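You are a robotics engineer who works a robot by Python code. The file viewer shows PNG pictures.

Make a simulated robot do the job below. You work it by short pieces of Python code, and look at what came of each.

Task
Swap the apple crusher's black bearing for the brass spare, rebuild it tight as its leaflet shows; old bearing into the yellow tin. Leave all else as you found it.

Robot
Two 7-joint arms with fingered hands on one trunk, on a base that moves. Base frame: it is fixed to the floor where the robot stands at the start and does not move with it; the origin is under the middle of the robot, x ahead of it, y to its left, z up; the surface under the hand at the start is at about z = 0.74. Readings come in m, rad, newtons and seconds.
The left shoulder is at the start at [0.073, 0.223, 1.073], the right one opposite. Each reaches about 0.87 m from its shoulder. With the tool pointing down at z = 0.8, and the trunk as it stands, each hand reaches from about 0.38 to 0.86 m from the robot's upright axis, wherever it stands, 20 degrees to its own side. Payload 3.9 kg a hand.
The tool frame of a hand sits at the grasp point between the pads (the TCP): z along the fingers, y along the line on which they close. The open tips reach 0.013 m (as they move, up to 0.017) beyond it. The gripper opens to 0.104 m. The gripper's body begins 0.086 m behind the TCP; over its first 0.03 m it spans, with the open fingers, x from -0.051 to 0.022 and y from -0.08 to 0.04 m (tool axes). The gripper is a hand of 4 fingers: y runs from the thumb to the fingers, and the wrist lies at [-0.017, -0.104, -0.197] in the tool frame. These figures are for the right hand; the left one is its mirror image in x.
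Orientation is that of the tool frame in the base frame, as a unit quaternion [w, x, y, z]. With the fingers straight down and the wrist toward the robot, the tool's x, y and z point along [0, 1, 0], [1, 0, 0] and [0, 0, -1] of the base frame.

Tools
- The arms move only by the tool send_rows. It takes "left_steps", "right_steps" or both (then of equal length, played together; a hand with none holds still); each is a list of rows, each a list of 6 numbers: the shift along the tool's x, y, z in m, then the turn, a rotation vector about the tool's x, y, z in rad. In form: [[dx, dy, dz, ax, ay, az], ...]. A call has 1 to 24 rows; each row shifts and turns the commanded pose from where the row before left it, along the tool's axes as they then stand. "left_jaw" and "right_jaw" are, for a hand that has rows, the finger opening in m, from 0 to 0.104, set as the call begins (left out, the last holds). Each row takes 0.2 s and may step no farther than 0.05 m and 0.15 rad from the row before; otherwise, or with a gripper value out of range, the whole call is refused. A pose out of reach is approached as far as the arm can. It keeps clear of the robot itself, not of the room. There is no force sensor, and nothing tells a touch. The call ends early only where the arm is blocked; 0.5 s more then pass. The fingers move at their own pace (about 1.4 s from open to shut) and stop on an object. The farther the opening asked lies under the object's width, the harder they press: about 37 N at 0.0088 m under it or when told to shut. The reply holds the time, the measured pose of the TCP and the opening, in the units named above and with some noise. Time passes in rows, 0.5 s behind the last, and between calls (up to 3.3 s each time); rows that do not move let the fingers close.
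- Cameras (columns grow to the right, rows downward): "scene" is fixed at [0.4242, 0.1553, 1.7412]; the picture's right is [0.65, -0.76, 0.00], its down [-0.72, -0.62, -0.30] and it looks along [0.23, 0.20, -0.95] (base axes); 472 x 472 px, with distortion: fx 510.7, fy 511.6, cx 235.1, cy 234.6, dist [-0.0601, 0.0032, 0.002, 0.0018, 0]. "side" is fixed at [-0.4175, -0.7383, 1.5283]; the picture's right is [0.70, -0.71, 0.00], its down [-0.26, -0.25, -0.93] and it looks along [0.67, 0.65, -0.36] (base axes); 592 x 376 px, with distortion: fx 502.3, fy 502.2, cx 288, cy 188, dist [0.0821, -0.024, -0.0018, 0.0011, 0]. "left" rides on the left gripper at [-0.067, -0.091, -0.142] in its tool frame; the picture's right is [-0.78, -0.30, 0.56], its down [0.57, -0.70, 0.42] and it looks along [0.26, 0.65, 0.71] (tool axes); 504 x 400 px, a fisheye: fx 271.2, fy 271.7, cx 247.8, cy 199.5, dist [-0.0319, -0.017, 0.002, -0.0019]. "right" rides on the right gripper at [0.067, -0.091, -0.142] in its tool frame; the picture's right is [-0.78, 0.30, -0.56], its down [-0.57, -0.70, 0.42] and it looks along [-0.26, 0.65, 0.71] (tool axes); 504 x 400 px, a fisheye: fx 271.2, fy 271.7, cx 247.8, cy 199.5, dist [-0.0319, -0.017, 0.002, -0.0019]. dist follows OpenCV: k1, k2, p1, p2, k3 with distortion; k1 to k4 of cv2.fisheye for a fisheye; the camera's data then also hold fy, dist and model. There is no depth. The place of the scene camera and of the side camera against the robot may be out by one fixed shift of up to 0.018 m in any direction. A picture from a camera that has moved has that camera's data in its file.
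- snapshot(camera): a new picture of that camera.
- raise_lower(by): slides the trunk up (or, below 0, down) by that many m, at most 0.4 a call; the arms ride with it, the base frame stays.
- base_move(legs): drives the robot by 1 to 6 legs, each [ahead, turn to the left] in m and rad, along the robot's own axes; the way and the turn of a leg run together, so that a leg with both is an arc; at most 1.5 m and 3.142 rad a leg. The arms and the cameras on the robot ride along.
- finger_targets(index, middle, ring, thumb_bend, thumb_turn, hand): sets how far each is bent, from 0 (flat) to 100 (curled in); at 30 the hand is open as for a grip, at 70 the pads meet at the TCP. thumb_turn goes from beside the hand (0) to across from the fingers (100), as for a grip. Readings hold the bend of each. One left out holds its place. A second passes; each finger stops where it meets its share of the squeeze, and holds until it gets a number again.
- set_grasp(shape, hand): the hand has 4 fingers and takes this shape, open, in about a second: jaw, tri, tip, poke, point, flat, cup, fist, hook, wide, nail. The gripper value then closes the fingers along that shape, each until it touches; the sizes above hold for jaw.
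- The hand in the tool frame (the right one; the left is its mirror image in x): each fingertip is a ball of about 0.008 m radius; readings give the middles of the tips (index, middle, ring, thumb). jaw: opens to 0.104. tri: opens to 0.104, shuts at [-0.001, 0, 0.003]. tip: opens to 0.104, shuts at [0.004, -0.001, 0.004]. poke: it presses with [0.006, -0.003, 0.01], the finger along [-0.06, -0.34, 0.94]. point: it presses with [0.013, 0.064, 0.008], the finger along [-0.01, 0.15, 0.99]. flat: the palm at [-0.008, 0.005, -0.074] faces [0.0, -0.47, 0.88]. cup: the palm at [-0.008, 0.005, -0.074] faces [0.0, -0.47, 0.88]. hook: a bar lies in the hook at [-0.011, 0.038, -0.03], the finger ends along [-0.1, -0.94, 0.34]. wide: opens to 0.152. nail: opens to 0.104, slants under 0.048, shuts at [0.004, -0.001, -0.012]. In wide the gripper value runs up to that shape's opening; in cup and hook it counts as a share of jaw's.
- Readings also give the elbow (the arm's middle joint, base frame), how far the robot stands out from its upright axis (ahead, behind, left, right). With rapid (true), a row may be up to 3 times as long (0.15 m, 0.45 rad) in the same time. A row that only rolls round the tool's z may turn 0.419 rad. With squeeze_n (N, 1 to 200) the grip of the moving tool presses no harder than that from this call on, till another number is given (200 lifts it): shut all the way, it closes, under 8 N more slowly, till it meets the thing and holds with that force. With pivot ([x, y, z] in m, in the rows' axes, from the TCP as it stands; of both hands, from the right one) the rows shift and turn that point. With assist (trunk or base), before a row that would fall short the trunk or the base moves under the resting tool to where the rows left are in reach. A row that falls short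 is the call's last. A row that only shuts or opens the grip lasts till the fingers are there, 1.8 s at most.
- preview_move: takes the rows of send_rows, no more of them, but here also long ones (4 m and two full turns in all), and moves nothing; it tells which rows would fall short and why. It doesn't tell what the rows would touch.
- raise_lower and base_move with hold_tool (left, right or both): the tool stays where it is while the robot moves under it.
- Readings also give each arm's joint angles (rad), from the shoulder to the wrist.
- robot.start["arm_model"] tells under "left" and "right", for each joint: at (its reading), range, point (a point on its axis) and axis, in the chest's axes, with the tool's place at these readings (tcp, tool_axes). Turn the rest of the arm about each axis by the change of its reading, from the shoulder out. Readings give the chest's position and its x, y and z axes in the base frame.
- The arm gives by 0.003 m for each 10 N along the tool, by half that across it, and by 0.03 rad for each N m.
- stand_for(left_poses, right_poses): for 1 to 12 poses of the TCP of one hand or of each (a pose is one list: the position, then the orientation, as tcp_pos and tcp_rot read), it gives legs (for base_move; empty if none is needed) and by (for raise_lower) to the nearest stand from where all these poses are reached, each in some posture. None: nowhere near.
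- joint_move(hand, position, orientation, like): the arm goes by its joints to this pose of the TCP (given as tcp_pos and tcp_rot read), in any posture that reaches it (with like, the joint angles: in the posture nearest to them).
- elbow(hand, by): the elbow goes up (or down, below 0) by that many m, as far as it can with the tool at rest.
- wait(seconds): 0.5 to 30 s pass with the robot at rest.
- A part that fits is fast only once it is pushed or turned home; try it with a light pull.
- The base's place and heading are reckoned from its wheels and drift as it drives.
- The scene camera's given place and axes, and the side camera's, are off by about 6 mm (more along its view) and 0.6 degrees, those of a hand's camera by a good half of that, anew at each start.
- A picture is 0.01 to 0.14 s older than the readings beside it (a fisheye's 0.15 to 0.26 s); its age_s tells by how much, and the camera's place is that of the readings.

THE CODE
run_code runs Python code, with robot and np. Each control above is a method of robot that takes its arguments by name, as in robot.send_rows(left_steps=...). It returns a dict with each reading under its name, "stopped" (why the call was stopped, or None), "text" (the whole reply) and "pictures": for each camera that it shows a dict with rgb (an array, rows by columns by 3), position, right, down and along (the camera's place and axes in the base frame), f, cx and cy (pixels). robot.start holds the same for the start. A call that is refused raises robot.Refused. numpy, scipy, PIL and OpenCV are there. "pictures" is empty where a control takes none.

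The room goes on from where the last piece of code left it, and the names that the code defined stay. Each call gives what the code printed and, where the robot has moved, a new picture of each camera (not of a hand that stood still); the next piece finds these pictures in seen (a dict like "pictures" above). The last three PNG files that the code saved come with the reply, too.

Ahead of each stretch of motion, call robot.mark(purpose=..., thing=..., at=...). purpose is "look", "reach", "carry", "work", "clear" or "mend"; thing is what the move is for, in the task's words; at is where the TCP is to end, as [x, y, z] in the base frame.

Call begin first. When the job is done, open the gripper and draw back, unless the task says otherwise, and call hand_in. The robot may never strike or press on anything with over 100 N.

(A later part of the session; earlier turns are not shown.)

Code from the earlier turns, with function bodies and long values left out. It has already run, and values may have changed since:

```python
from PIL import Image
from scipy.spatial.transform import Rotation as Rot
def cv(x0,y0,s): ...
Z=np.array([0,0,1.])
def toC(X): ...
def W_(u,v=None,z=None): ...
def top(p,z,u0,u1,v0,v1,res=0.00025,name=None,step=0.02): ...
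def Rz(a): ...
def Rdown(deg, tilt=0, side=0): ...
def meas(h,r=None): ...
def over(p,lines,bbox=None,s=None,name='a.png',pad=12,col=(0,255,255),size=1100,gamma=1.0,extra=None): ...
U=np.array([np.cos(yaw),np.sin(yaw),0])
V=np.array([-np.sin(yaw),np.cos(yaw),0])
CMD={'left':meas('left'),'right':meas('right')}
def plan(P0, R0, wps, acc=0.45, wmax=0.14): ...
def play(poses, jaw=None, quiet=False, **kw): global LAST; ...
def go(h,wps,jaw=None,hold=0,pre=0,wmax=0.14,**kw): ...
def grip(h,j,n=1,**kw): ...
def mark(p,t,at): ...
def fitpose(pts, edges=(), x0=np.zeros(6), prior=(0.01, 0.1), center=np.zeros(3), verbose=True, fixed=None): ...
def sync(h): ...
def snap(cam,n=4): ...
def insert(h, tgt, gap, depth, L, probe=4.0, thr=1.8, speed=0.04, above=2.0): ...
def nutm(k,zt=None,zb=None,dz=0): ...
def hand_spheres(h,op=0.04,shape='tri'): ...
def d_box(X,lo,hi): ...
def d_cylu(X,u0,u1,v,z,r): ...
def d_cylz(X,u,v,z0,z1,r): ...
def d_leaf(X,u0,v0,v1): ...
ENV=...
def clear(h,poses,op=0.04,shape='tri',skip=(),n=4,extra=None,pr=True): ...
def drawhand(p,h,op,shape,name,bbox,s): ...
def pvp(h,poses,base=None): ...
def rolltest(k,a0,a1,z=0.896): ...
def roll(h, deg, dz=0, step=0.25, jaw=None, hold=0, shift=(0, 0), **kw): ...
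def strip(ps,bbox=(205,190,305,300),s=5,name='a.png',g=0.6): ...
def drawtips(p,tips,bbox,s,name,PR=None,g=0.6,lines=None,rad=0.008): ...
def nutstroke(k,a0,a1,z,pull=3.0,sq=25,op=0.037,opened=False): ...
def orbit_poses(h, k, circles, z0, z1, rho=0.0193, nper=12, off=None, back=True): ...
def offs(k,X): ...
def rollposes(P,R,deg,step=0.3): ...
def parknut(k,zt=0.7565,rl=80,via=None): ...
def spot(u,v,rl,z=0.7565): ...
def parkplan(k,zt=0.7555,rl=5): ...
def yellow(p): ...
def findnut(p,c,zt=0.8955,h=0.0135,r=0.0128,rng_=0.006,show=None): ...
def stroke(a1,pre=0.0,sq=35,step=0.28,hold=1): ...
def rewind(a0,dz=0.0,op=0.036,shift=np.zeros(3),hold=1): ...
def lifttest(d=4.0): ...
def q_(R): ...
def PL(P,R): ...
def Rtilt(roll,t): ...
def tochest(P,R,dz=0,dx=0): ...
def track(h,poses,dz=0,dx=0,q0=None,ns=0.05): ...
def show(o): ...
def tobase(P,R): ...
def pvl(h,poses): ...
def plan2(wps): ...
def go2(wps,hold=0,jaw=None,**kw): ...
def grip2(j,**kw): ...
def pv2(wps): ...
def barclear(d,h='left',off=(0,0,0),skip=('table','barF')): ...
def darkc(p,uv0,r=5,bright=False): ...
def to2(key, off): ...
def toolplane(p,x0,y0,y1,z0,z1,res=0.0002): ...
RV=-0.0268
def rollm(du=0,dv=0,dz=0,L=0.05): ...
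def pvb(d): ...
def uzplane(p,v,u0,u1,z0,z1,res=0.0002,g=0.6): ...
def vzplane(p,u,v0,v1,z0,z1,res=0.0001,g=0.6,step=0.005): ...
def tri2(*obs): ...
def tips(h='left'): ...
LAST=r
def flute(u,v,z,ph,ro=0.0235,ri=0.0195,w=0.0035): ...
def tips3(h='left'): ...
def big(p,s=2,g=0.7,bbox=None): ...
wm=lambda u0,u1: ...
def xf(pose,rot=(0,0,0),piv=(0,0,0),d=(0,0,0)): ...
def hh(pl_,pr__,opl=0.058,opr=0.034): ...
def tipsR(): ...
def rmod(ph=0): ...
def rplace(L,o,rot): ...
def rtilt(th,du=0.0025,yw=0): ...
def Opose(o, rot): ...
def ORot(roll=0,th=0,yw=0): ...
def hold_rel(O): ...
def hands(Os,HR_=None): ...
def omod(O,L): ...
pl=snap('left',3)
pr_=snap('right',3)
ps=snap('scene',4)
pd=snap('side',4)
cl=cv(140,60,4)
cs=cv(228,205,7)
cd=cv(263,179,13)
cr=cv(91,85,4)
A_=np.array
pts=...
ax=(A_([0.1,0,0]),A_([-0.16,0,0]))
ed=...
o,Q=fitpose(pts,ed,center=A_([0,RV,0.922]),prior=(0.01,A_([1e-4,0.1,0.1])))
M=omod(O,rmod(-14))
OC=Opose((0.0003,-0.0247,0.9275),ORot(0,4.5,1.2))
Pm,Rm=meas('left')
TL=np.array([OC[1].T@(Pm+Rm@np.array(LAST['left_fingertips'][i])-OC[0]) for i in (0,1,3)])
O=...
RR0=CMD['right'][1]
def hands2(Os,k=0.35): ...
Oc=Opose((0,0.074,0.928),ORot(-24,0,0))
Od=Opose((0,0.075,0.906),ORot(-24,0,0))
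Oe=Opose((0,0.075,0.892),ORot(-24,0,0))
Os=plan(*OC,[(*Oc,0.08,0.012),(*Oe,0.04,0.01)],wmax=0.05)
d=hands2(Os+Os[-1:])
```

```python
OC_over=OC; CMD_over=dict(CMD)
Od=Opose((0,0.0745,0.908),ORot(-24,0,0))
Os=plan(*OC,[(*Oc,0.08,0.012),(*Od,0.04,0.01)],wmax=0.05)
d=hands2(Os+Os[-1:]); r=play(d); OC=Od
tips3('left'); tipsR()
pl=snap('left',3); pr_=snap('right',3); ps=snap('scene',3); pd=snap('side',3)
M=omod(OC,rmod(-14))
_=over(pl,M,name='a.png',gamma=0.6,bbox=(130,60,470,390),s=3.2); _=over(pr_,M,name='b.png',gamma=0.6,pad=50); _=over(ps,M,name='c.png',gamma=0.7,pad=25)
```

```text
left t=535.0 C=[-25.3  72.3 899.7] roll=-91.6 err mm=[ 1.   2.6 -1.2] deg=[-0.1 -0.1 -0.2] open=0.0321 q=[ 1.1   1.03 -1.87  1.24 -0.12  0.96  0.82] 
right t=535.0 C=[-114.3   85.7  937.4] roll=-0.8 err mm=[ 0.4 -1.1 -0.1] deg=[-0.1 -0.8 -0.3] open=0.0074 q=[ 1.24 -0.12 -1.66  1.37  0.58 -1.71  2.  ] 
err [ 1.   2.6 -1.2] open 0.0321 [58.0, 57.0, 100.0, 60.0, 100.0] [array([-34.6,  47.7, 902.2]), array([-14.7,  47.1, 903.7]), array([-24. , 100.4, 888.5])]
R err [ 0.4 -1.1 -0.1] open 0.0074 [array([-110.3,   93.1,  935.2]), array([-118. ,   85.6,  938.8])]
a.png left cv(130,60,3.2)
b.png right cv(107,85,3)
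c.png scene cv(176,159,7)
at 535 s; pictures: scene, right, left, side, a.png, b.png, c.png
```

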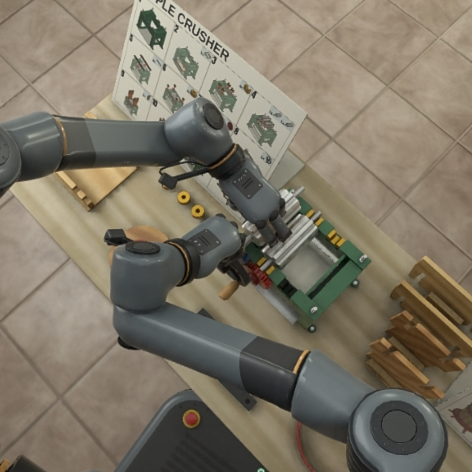

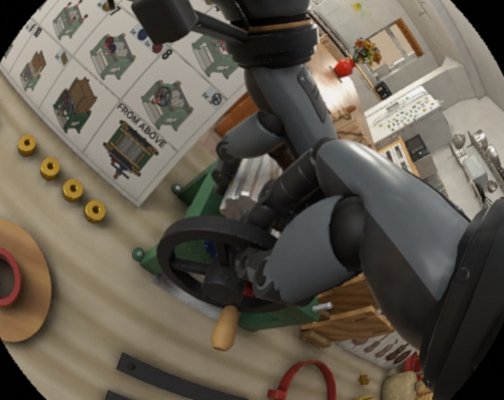

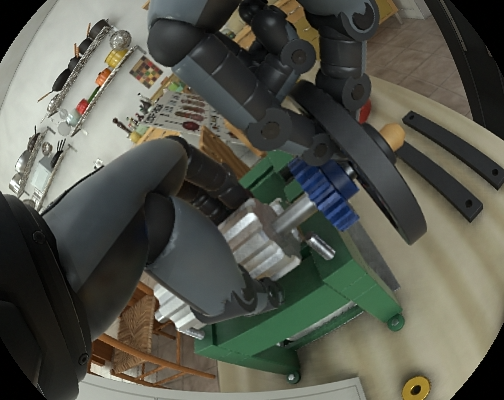

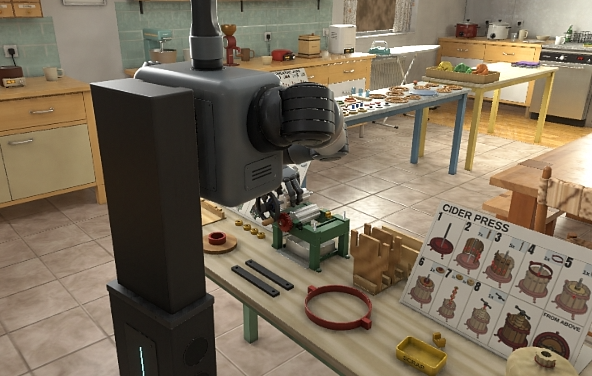

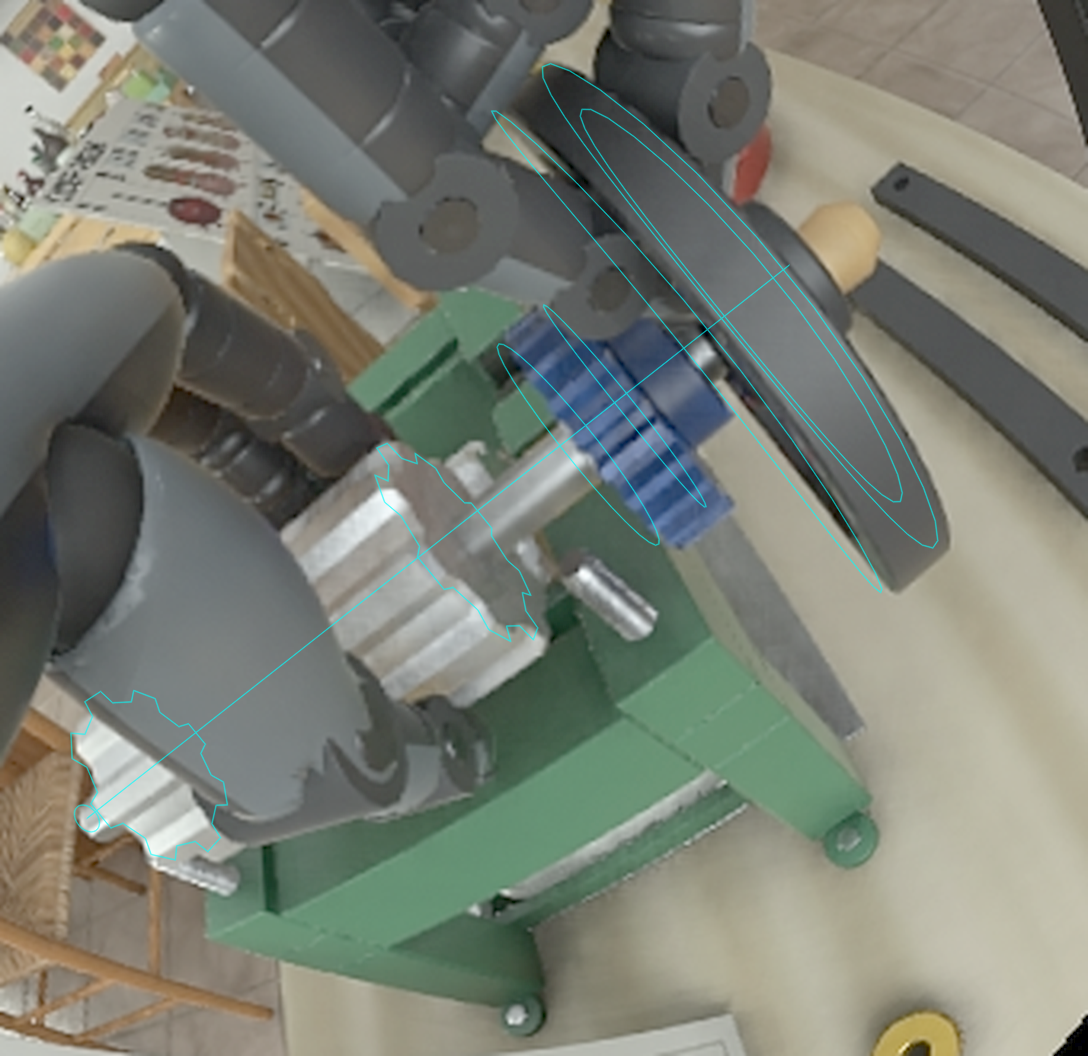

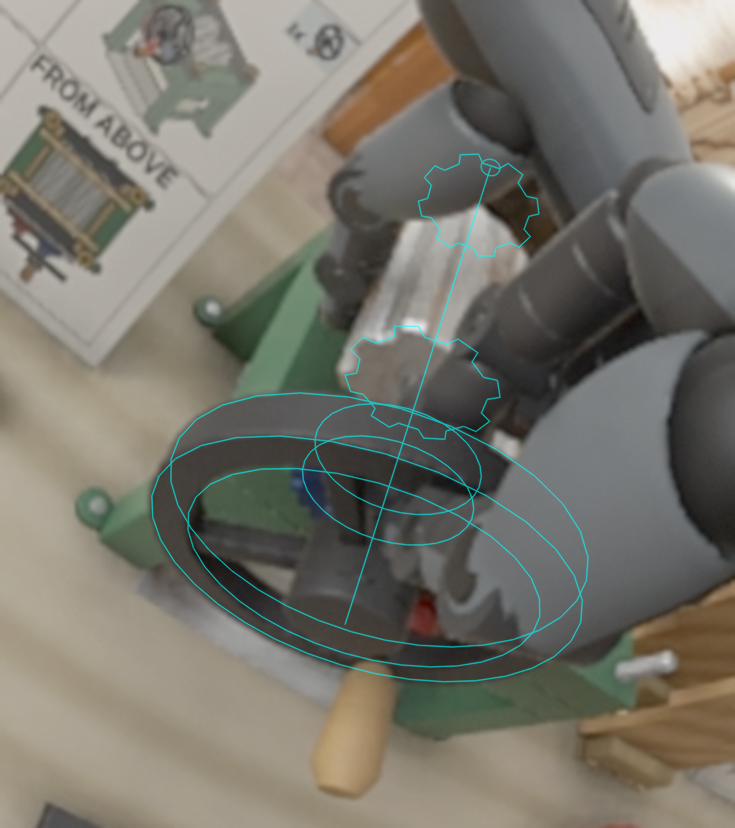

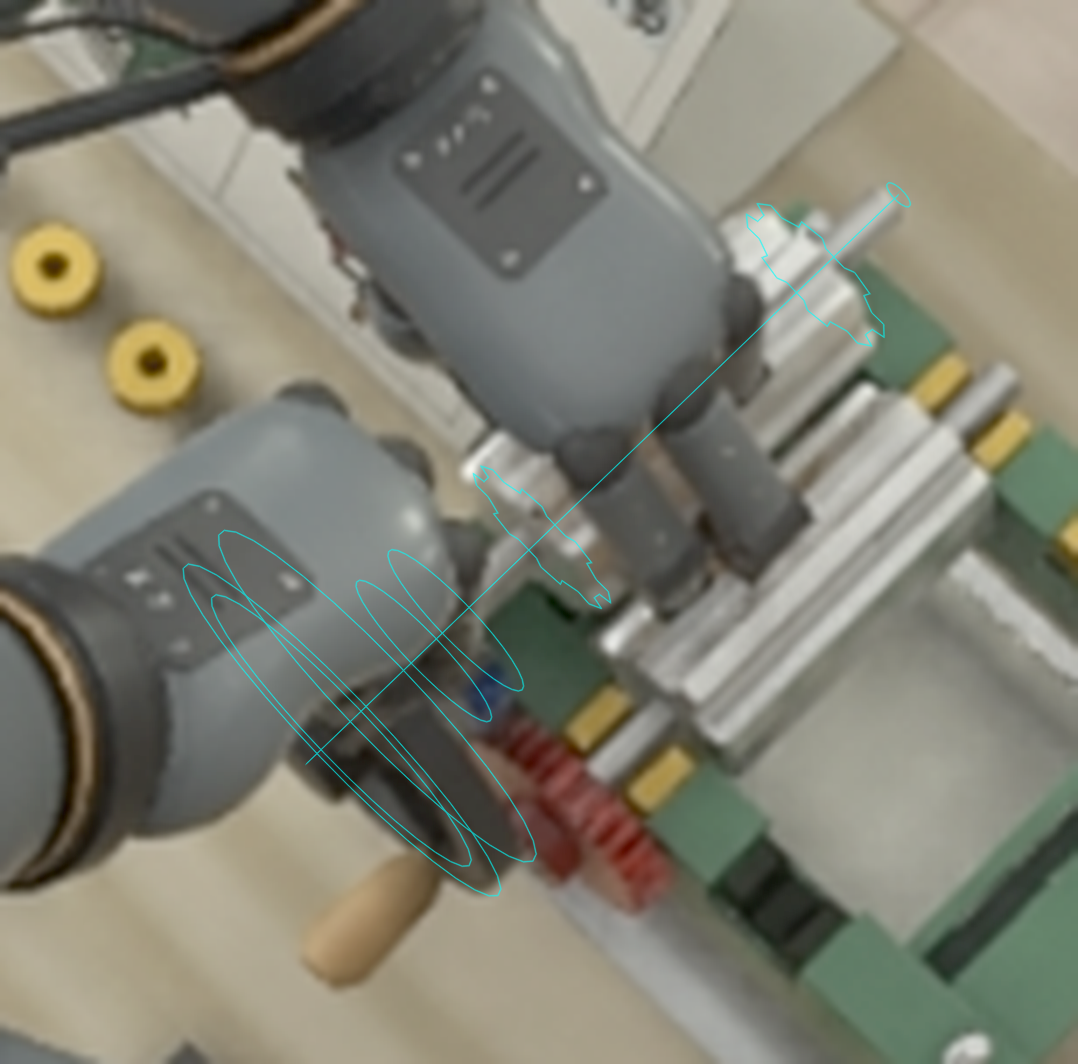

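```python
Oe=Opose((0,0.073,0.8925),ORot(-24,0,0))
Os=plan(*OC,[(*Opose((0,0.073,0.902),ORot(-24,0,0)),0.03,0.003),(*Oe,0.015,0.01)],wmax=0.05)
d=hands2(Os+Os[-1:]); r=play(d); OC=Oe
tips3('left'); tipsR()
pl=snap('left',3); pr_=snap('right',3); ps=snap('scene',3); pd=snap('side',3)
M=omod(OC,rmod(-14))
_=over(pl,M,name='a.png',gamma=0.6,bbox=(130,60,470,390),s=3.2);  _=over(ps,M,name='c.png',gamma=0.7,pad=25)
```

```text
left t=536.6 C=[-24.2  71.  886.4] roll=-91.5 err mm=[2.  2.7 1. ] deg=[-0.2 -0.2 -0.1] open=0.0317 q=[ 1.07  1.   -1.86  1.19 -0.1   0.96  0.8 ] 
right t=536.6 C=[-113.4   86.2  922. ] roll=-0.8 err mm=[ 1.3  0.9 -0. ] deg=[ 0.  -1.  -0.2] open=0.0073 q=[ 1.28 -0.13 -1.72  1.35  0.63 -1.66  2.05] 
err [2.  2.7 1. ] open 0.0317 [58.0, 58.0, 100.0, 60.0, 100.0] [array([-33.5,  48.3, 888. ]), array([-14. ,  46.6, 891.2]), array([-23.1,  99.1, 875.2])]
R err [ 1.3  0.9 -0. ] open 0.0073 [array([-109.5,   93.6,  919.8]), array([-116.3,   85. ,  921.3])]
a.png left cv(130,60,3.2)
c.png scene cv(177,163,7)
at 537 s; pictures: scene, right, left, side, a.png, c.png
```

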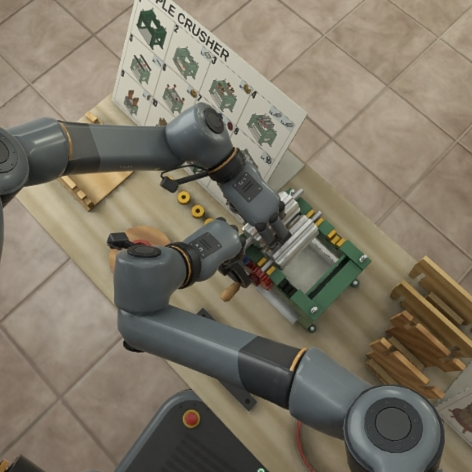

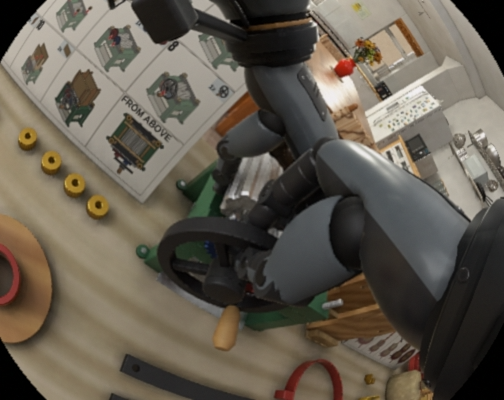

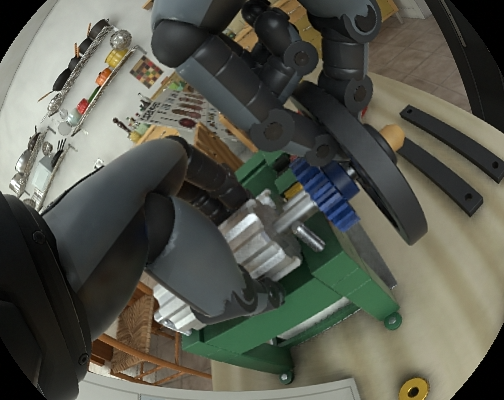

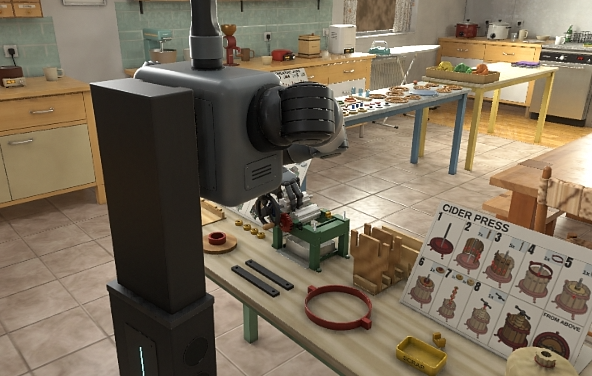

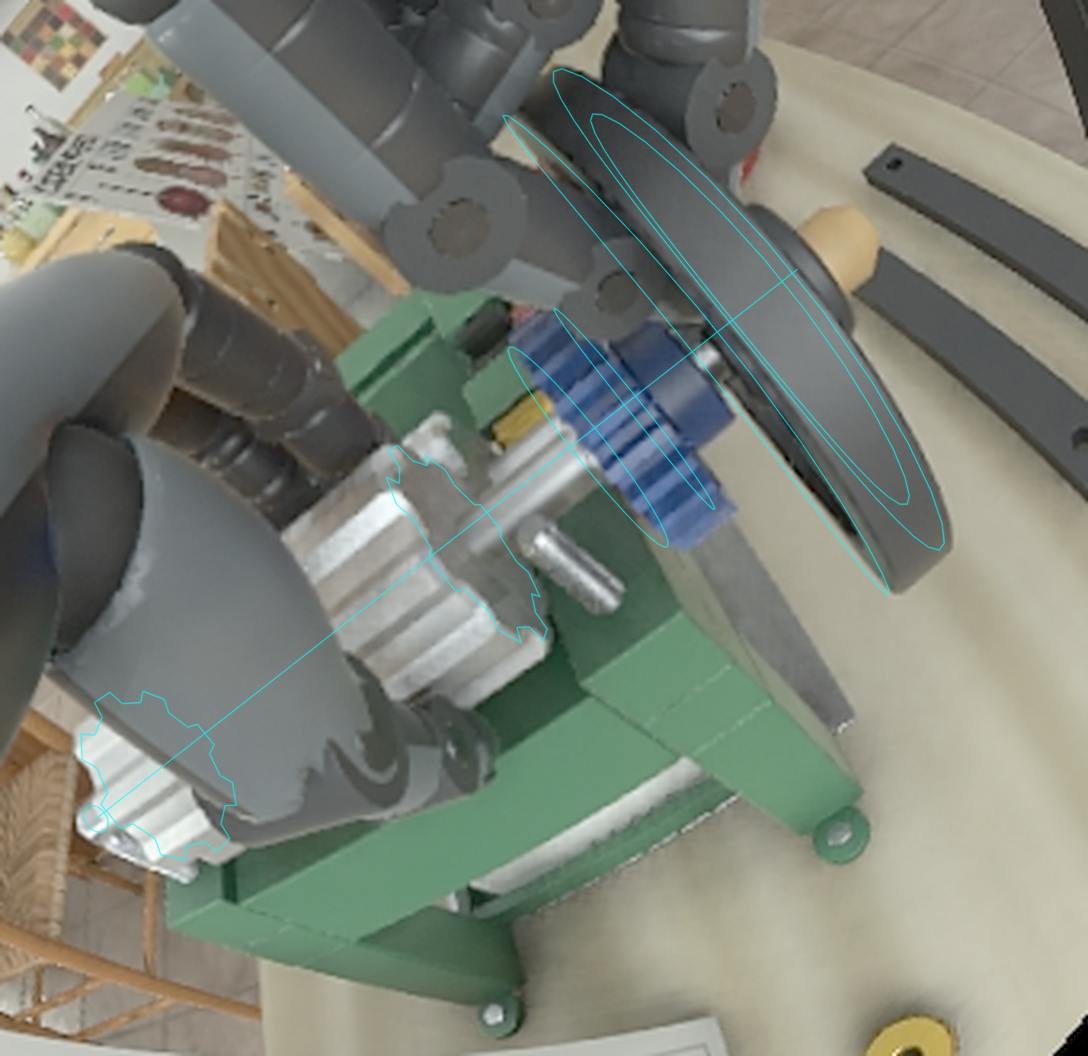

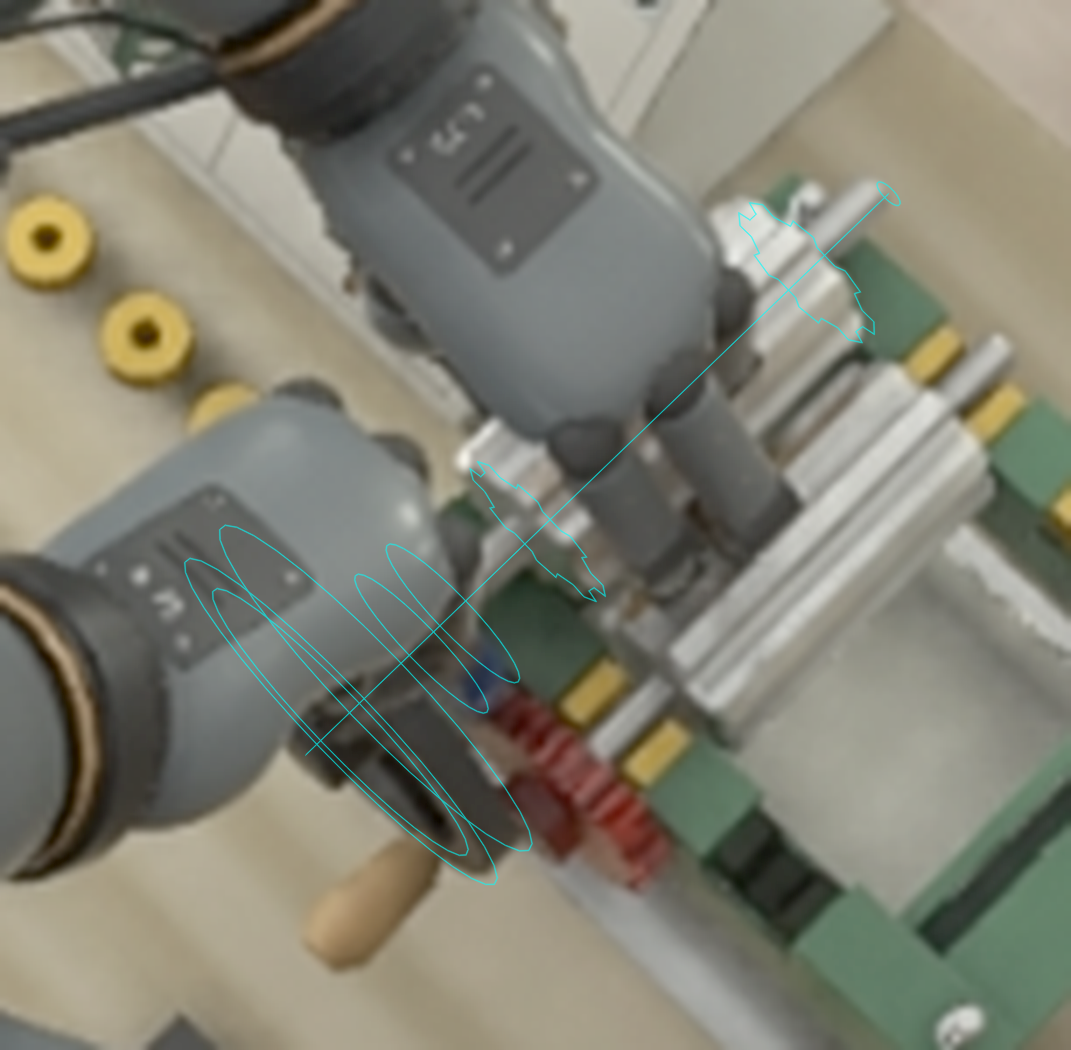

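```python
OPARK=OC; CMD_park=dict(CMD); PL_park=pl; PR_park=pr_
ps=snap('scene',8); pd=snap('side',8)
def gam(im,g): return (255*(im/255.)**g).astype(np.uint8)
a=top(ps,0.870,-0.09,-0.035,-0.06,0.055,res=0.0001,step=0.01); b=top(ps,0.870,0.035,0.09,-0.06,0.055,res=0.0001,step=0.01)
Image.fromarray(gam(np.vstack([b,a]),0.65)).save('a.png')
Image.fromarray(big(pd,12,0.6,(270,195,360,260))).save('b.png')
Image.fromarray(big(pd,12,0.7,(385,315,465,376))).save('c.png')
```

```text
at 537 s; pictures: a.png, b.png, c.png
```

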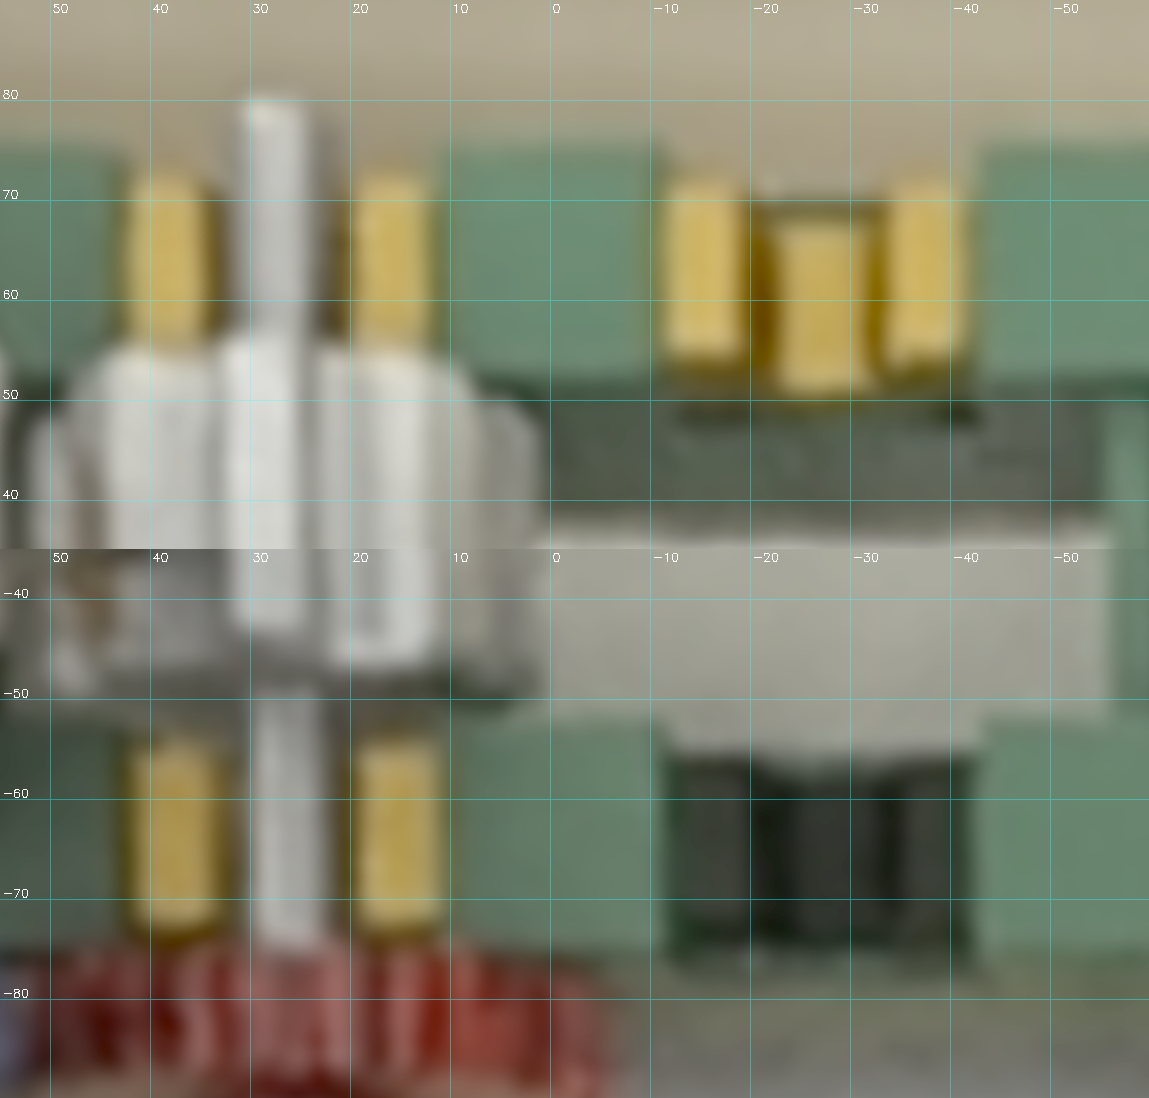

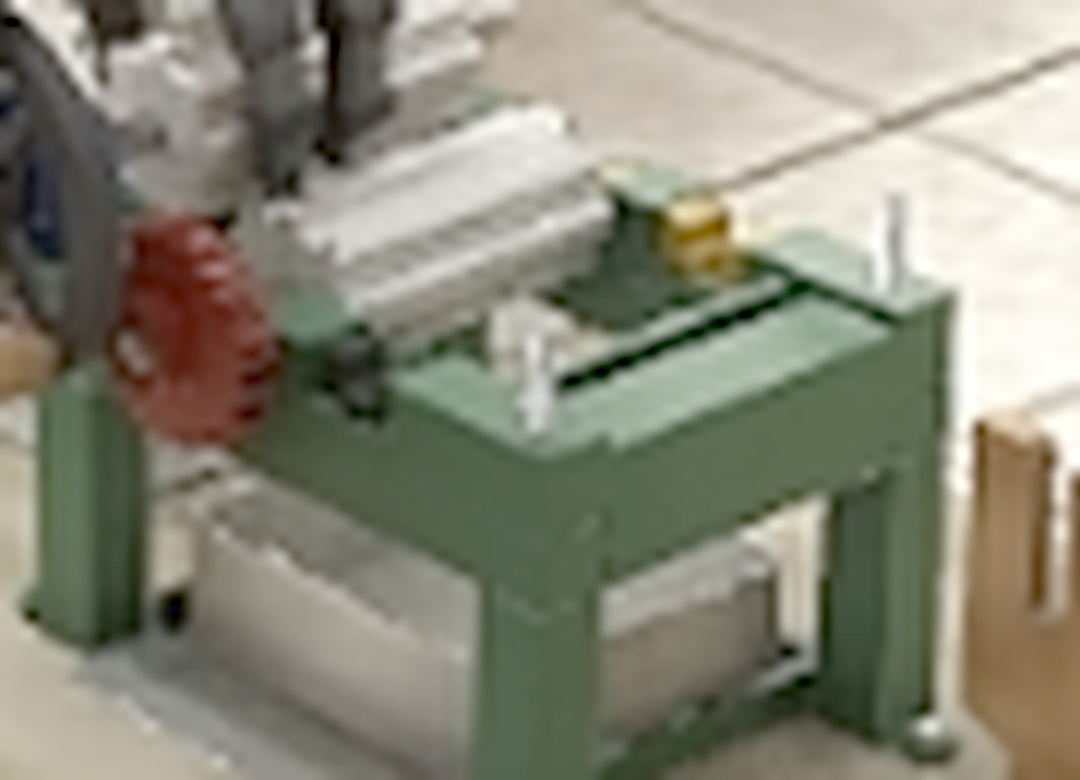

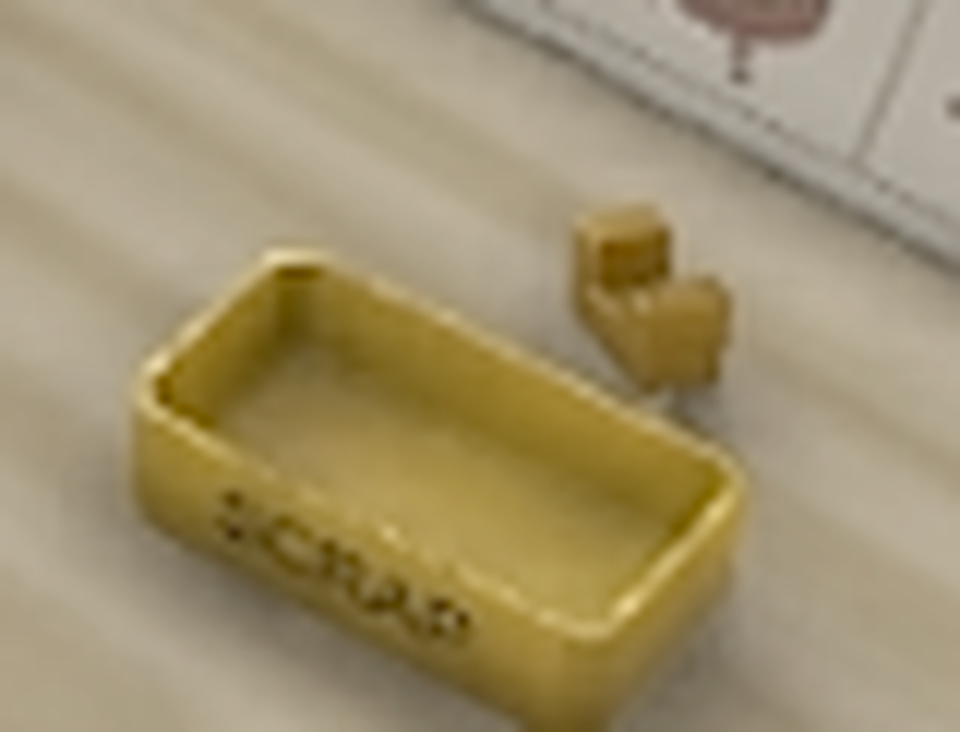

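```python
BU,BV=-0.0640,-0.0268
def bgrip(u,v,ztip,yw=0):
    # tip pinch in the notch: thumb (0,-.0135) index (.007,.0135)
    R=Rdown(yw-14); mid=np.array([0.0036,-0.0008,0.0038]); return W_(u,v,ztip)-R@mid,R
BG=bgrip(BU,BV,0.8652); print(toC(BG[0]))
P,R=CMD['right']
Bh=(BG[0]+Z*0.022,BG[1])
ps_=plan(P,R,[(P-R[:,2]*0.035-V*0.004,None,0.08,0.012),(W_(-0.095,-0.005,0.962),Rdown(-7),0.15,0.025),(BG[0]+Z*0.055,BG[1],0.12,0.015),(*Bh,0.08,0.01)])
ENV_old=dict(ENV); print(list(ENV))
def cylu(v,z,r,u0,u1):
    def f(X):
        dr=np.hypot(X[:,1]-v,X[:,2]-z)-r; du=np.maximum(u0-X[:,0],X[:,0]-u1)
        return np.where((dr>0)&(du>0),np.hypot(dr,du),np.maximum(dr,du))
    return f
parked={'pwheel':cylu(0.075,0.8925,0.055,-0.119,-0.106),'pblue':cylu(0.075,0.8925,0.0245,-0.1,-0.079),'proll':cylu(0.075,0.8925,0.0235,-0.049,0.049)}
SK=('wheel','blue','rollR','hub','handle')
clear('right',ps_,0.034,skip=SK,extra=parked,n=5); clear('right',[BG],0.034,skip=SK,extra=parked,n=5)
print([hh(CMD['left'],b,0.034,0.034)[0] for b in ps_+[BG]])
_=pvb({'right':ps_+[BG]})
```

```text
[-0.0641 -0.0305  0.869 ]
['table', 'frame', 'rollL', 'rollR', 'red', 'blue', 'wheel', 'leaf', 'pleaf', 'rackends', 'racksides', 'disc', 'hoop', 'cradle']
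clear: pwheel 6mm(row 1, z4) | pblue 8mm(row 0, z4) | frame 14mm(row 9, z4) | red 16mm(row 9, z3) | rollL 25mm(row 9, z4)
clear: frame -8mm(row 0, z4) | red 10mm(row 0, z3) | rollL 20mm(row 0, z4) | pwheel 30mm(row 0, z-52) | pblue 60mm(row 0, z-42)
[np.float64(13.9), np.float64(16.2), np.float64(11.6), np.float64(14.7), np.float64(26.6), np.float64(37.0), np.float64(45.1), np.float64(50.6), np.float64(52.1), np.float64(52.4), np.float64(49.3)]
11 rows: every row is in reach
right
at 537 s; pictures: scene, side
```

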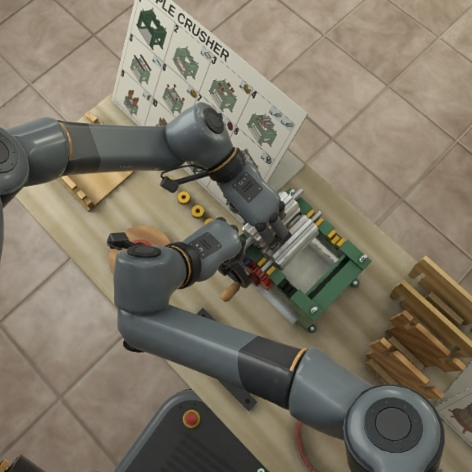

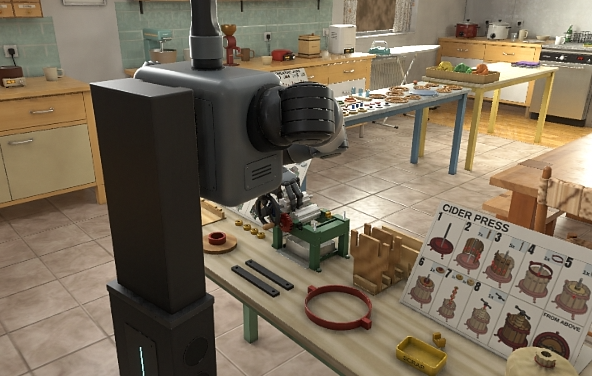

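```python
mark('reach','black bearing',BG[0])
r=play({'right':[CMD['right']]*2+ps_+ps_[-1:]},{'right':0.034})
tips3('left'); tipsR()
pl=snap('left',3); pr_=snap('right',4); ps=snap('scene',3)
def bearm(u=BU,v=BV,z=0.870,yw=0,H=0.018):
    pr=np.array([(-15,-H*1000),(-15,0),(-6.7,0),(-6.7,-9),(-4,-12),(4,-12),(6.7,-9),(6.7,0),(15,0),(15,-H*1000),(-15,-H*1000)])/1000
    L=[np.c_[np.full(len(pr),s),pr] for s in (-0.009,0.009)]+[np.array([[-0.009,*p],[0.009,*p]]) for p in pr[[0,1,2,7,8,9]]]
    Q=Rz(np.radians(yw)); return [l@Q.T+[u,v,z] for l in L]
_=over(pl,omod(OC,rmod(-14)),name='a.png',gamma=0.6,bbox=(130,60,470,390),s=3.2)
_=over(pr_,bearm()+bearm(BU,0.0268)+bearm(-BU,BV),name='b.png',gamma=0.5,pad=30)
```

```text
right t=541.3 C=[-64.1 -30.3 891. ] roll=-14.0 err mm=[0.  0.1 0. ] deg=[ 0.   0.2 -0. ] open=0.0345 q=[ 1.18  0.3  -1.74  1.7   0.59 -1.57  2.28] 
err [2.8 2.4 0.8] open 0.0314 [58.0, 58.0, 100.0, 60.0, 100.0] [array([-32.7,  48. , 887.9]), array([-13.2,  46.3, 891. ]), array([-22.2,  98.7, 874.9])]
R err [0.  0.1 0. ] open 0.0345 [array([-37.5, -27.6, 886.5]), array([-89.6, -24.6, 888.1])]
a.png left cv(130,60,3.2)
b.png right cv(92,95,5)
at 541 s; pictures: scene, right, side, a.png, b.png
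```

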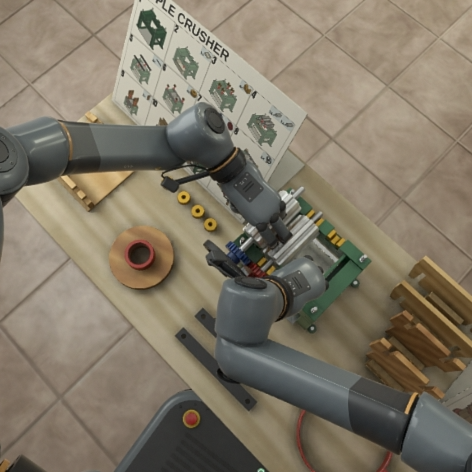

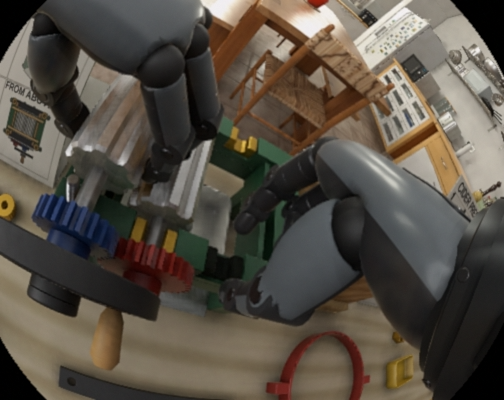

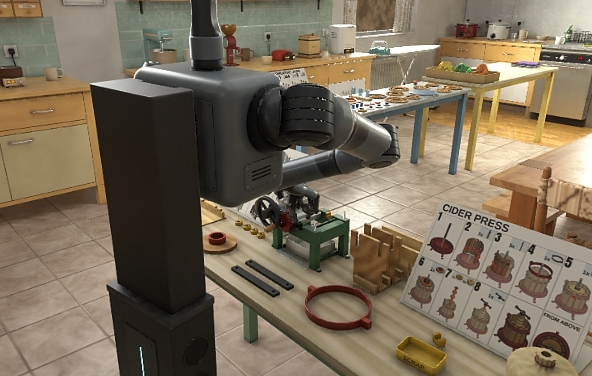

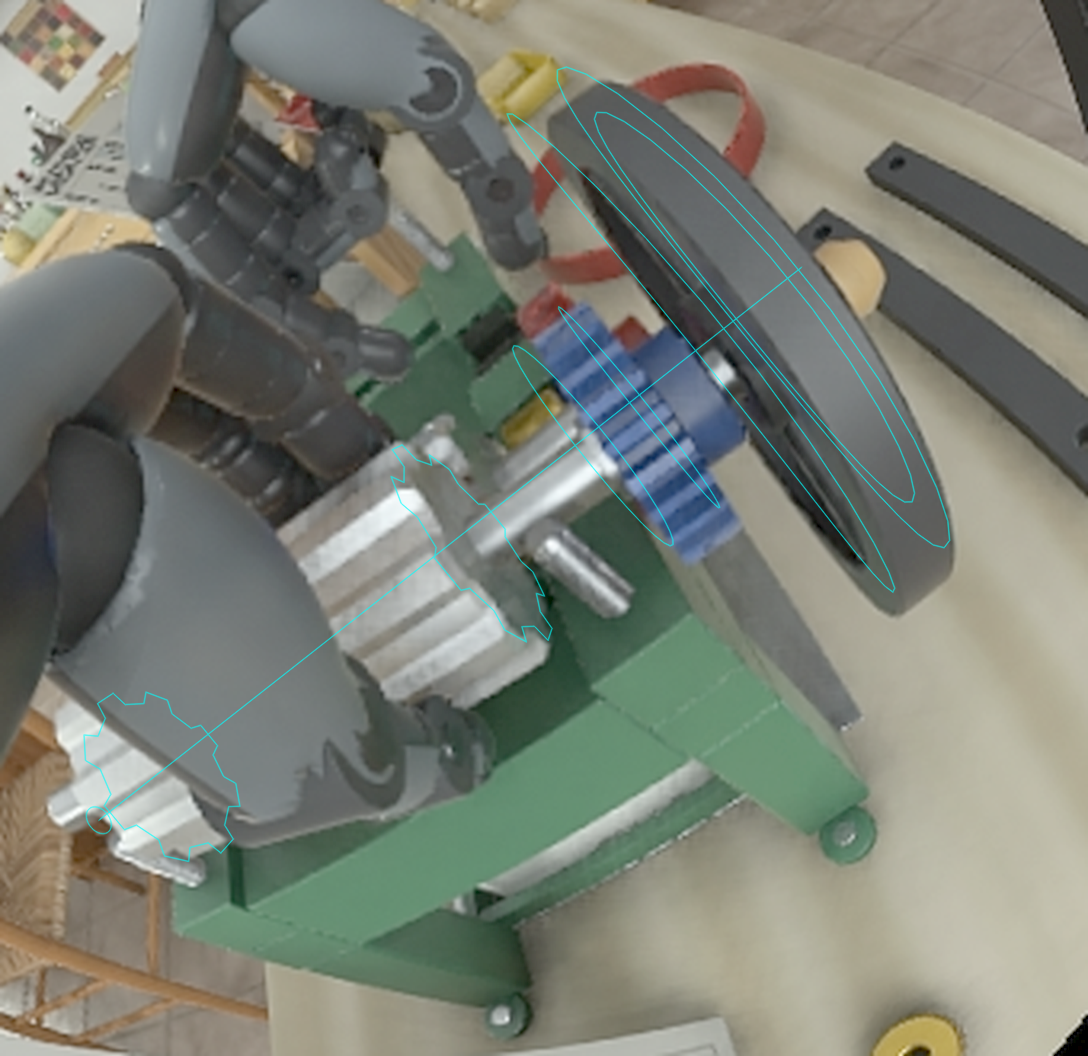

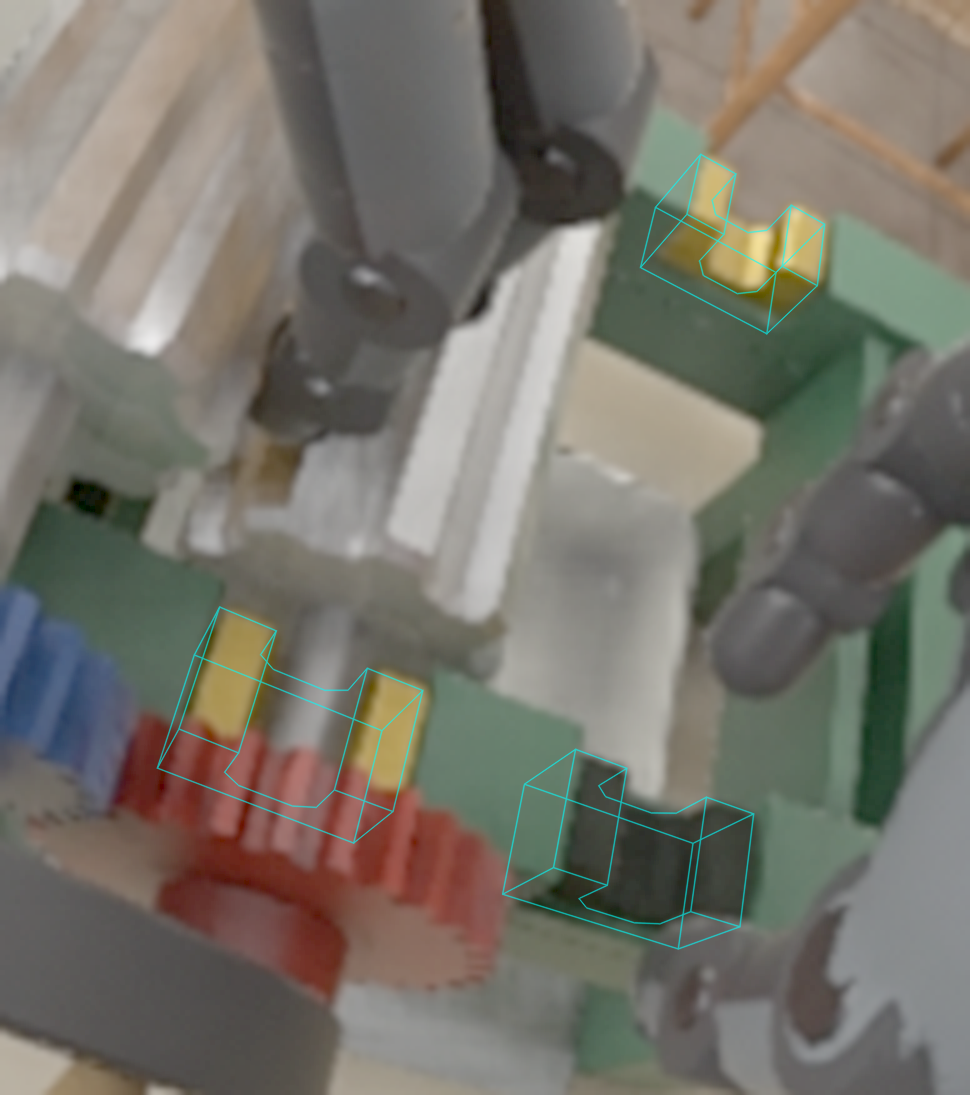

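```python
PB_pre=pr_
r=go('right',[(*BG,0.05)],hold=1)
tipsR()
r=grip('right',0.0,squeeze_n=22)
tipsR()
pr_=snap('right',4); pl=snap('left',3)
_=over(pr_,bearm(),name='b.png',gamma=0.5,pad=45); _=over(pl,bearm(),name='a.png',gamma=0.5,pad=35)
```

```text
right t=542.3 C=[-64.6 -30.6 868.9] roll=-14.0 err mm=[-0.6 -0.1 -0.1] deg=[-0.1  0.2 -0. ] open=0.0345 q=[ 1.15  0.27 -1.77  1.64  0.56 -1.54  2.29] 
R err [-0.6 -0.1 -0.1] open 0.0345 [array([-38.1, -27.8, 864.4]), array([-90.2, -24.8, 866. ])]
right t=544.0 C=[-65.4 -30.5 868.3] roll=-14.1 err mm=[-1.3  0.  -0.7] deg=[-0.1  0.2 -0.1] open=0.0068 q=[ 1.15  0.27 -1.77  1.64  0.56 -1.54  2.29] 
R err [-1.3  0.  -0.7] open 0.0068 [array([-61.9, -23.9, 867.9]), array([-74.1, -27. , 866. ])]
b.png right cv(160,187,7)
a.png left cv(237,116,10)
at 544 s; pictures: scene, right, side, b.png, a.png
```

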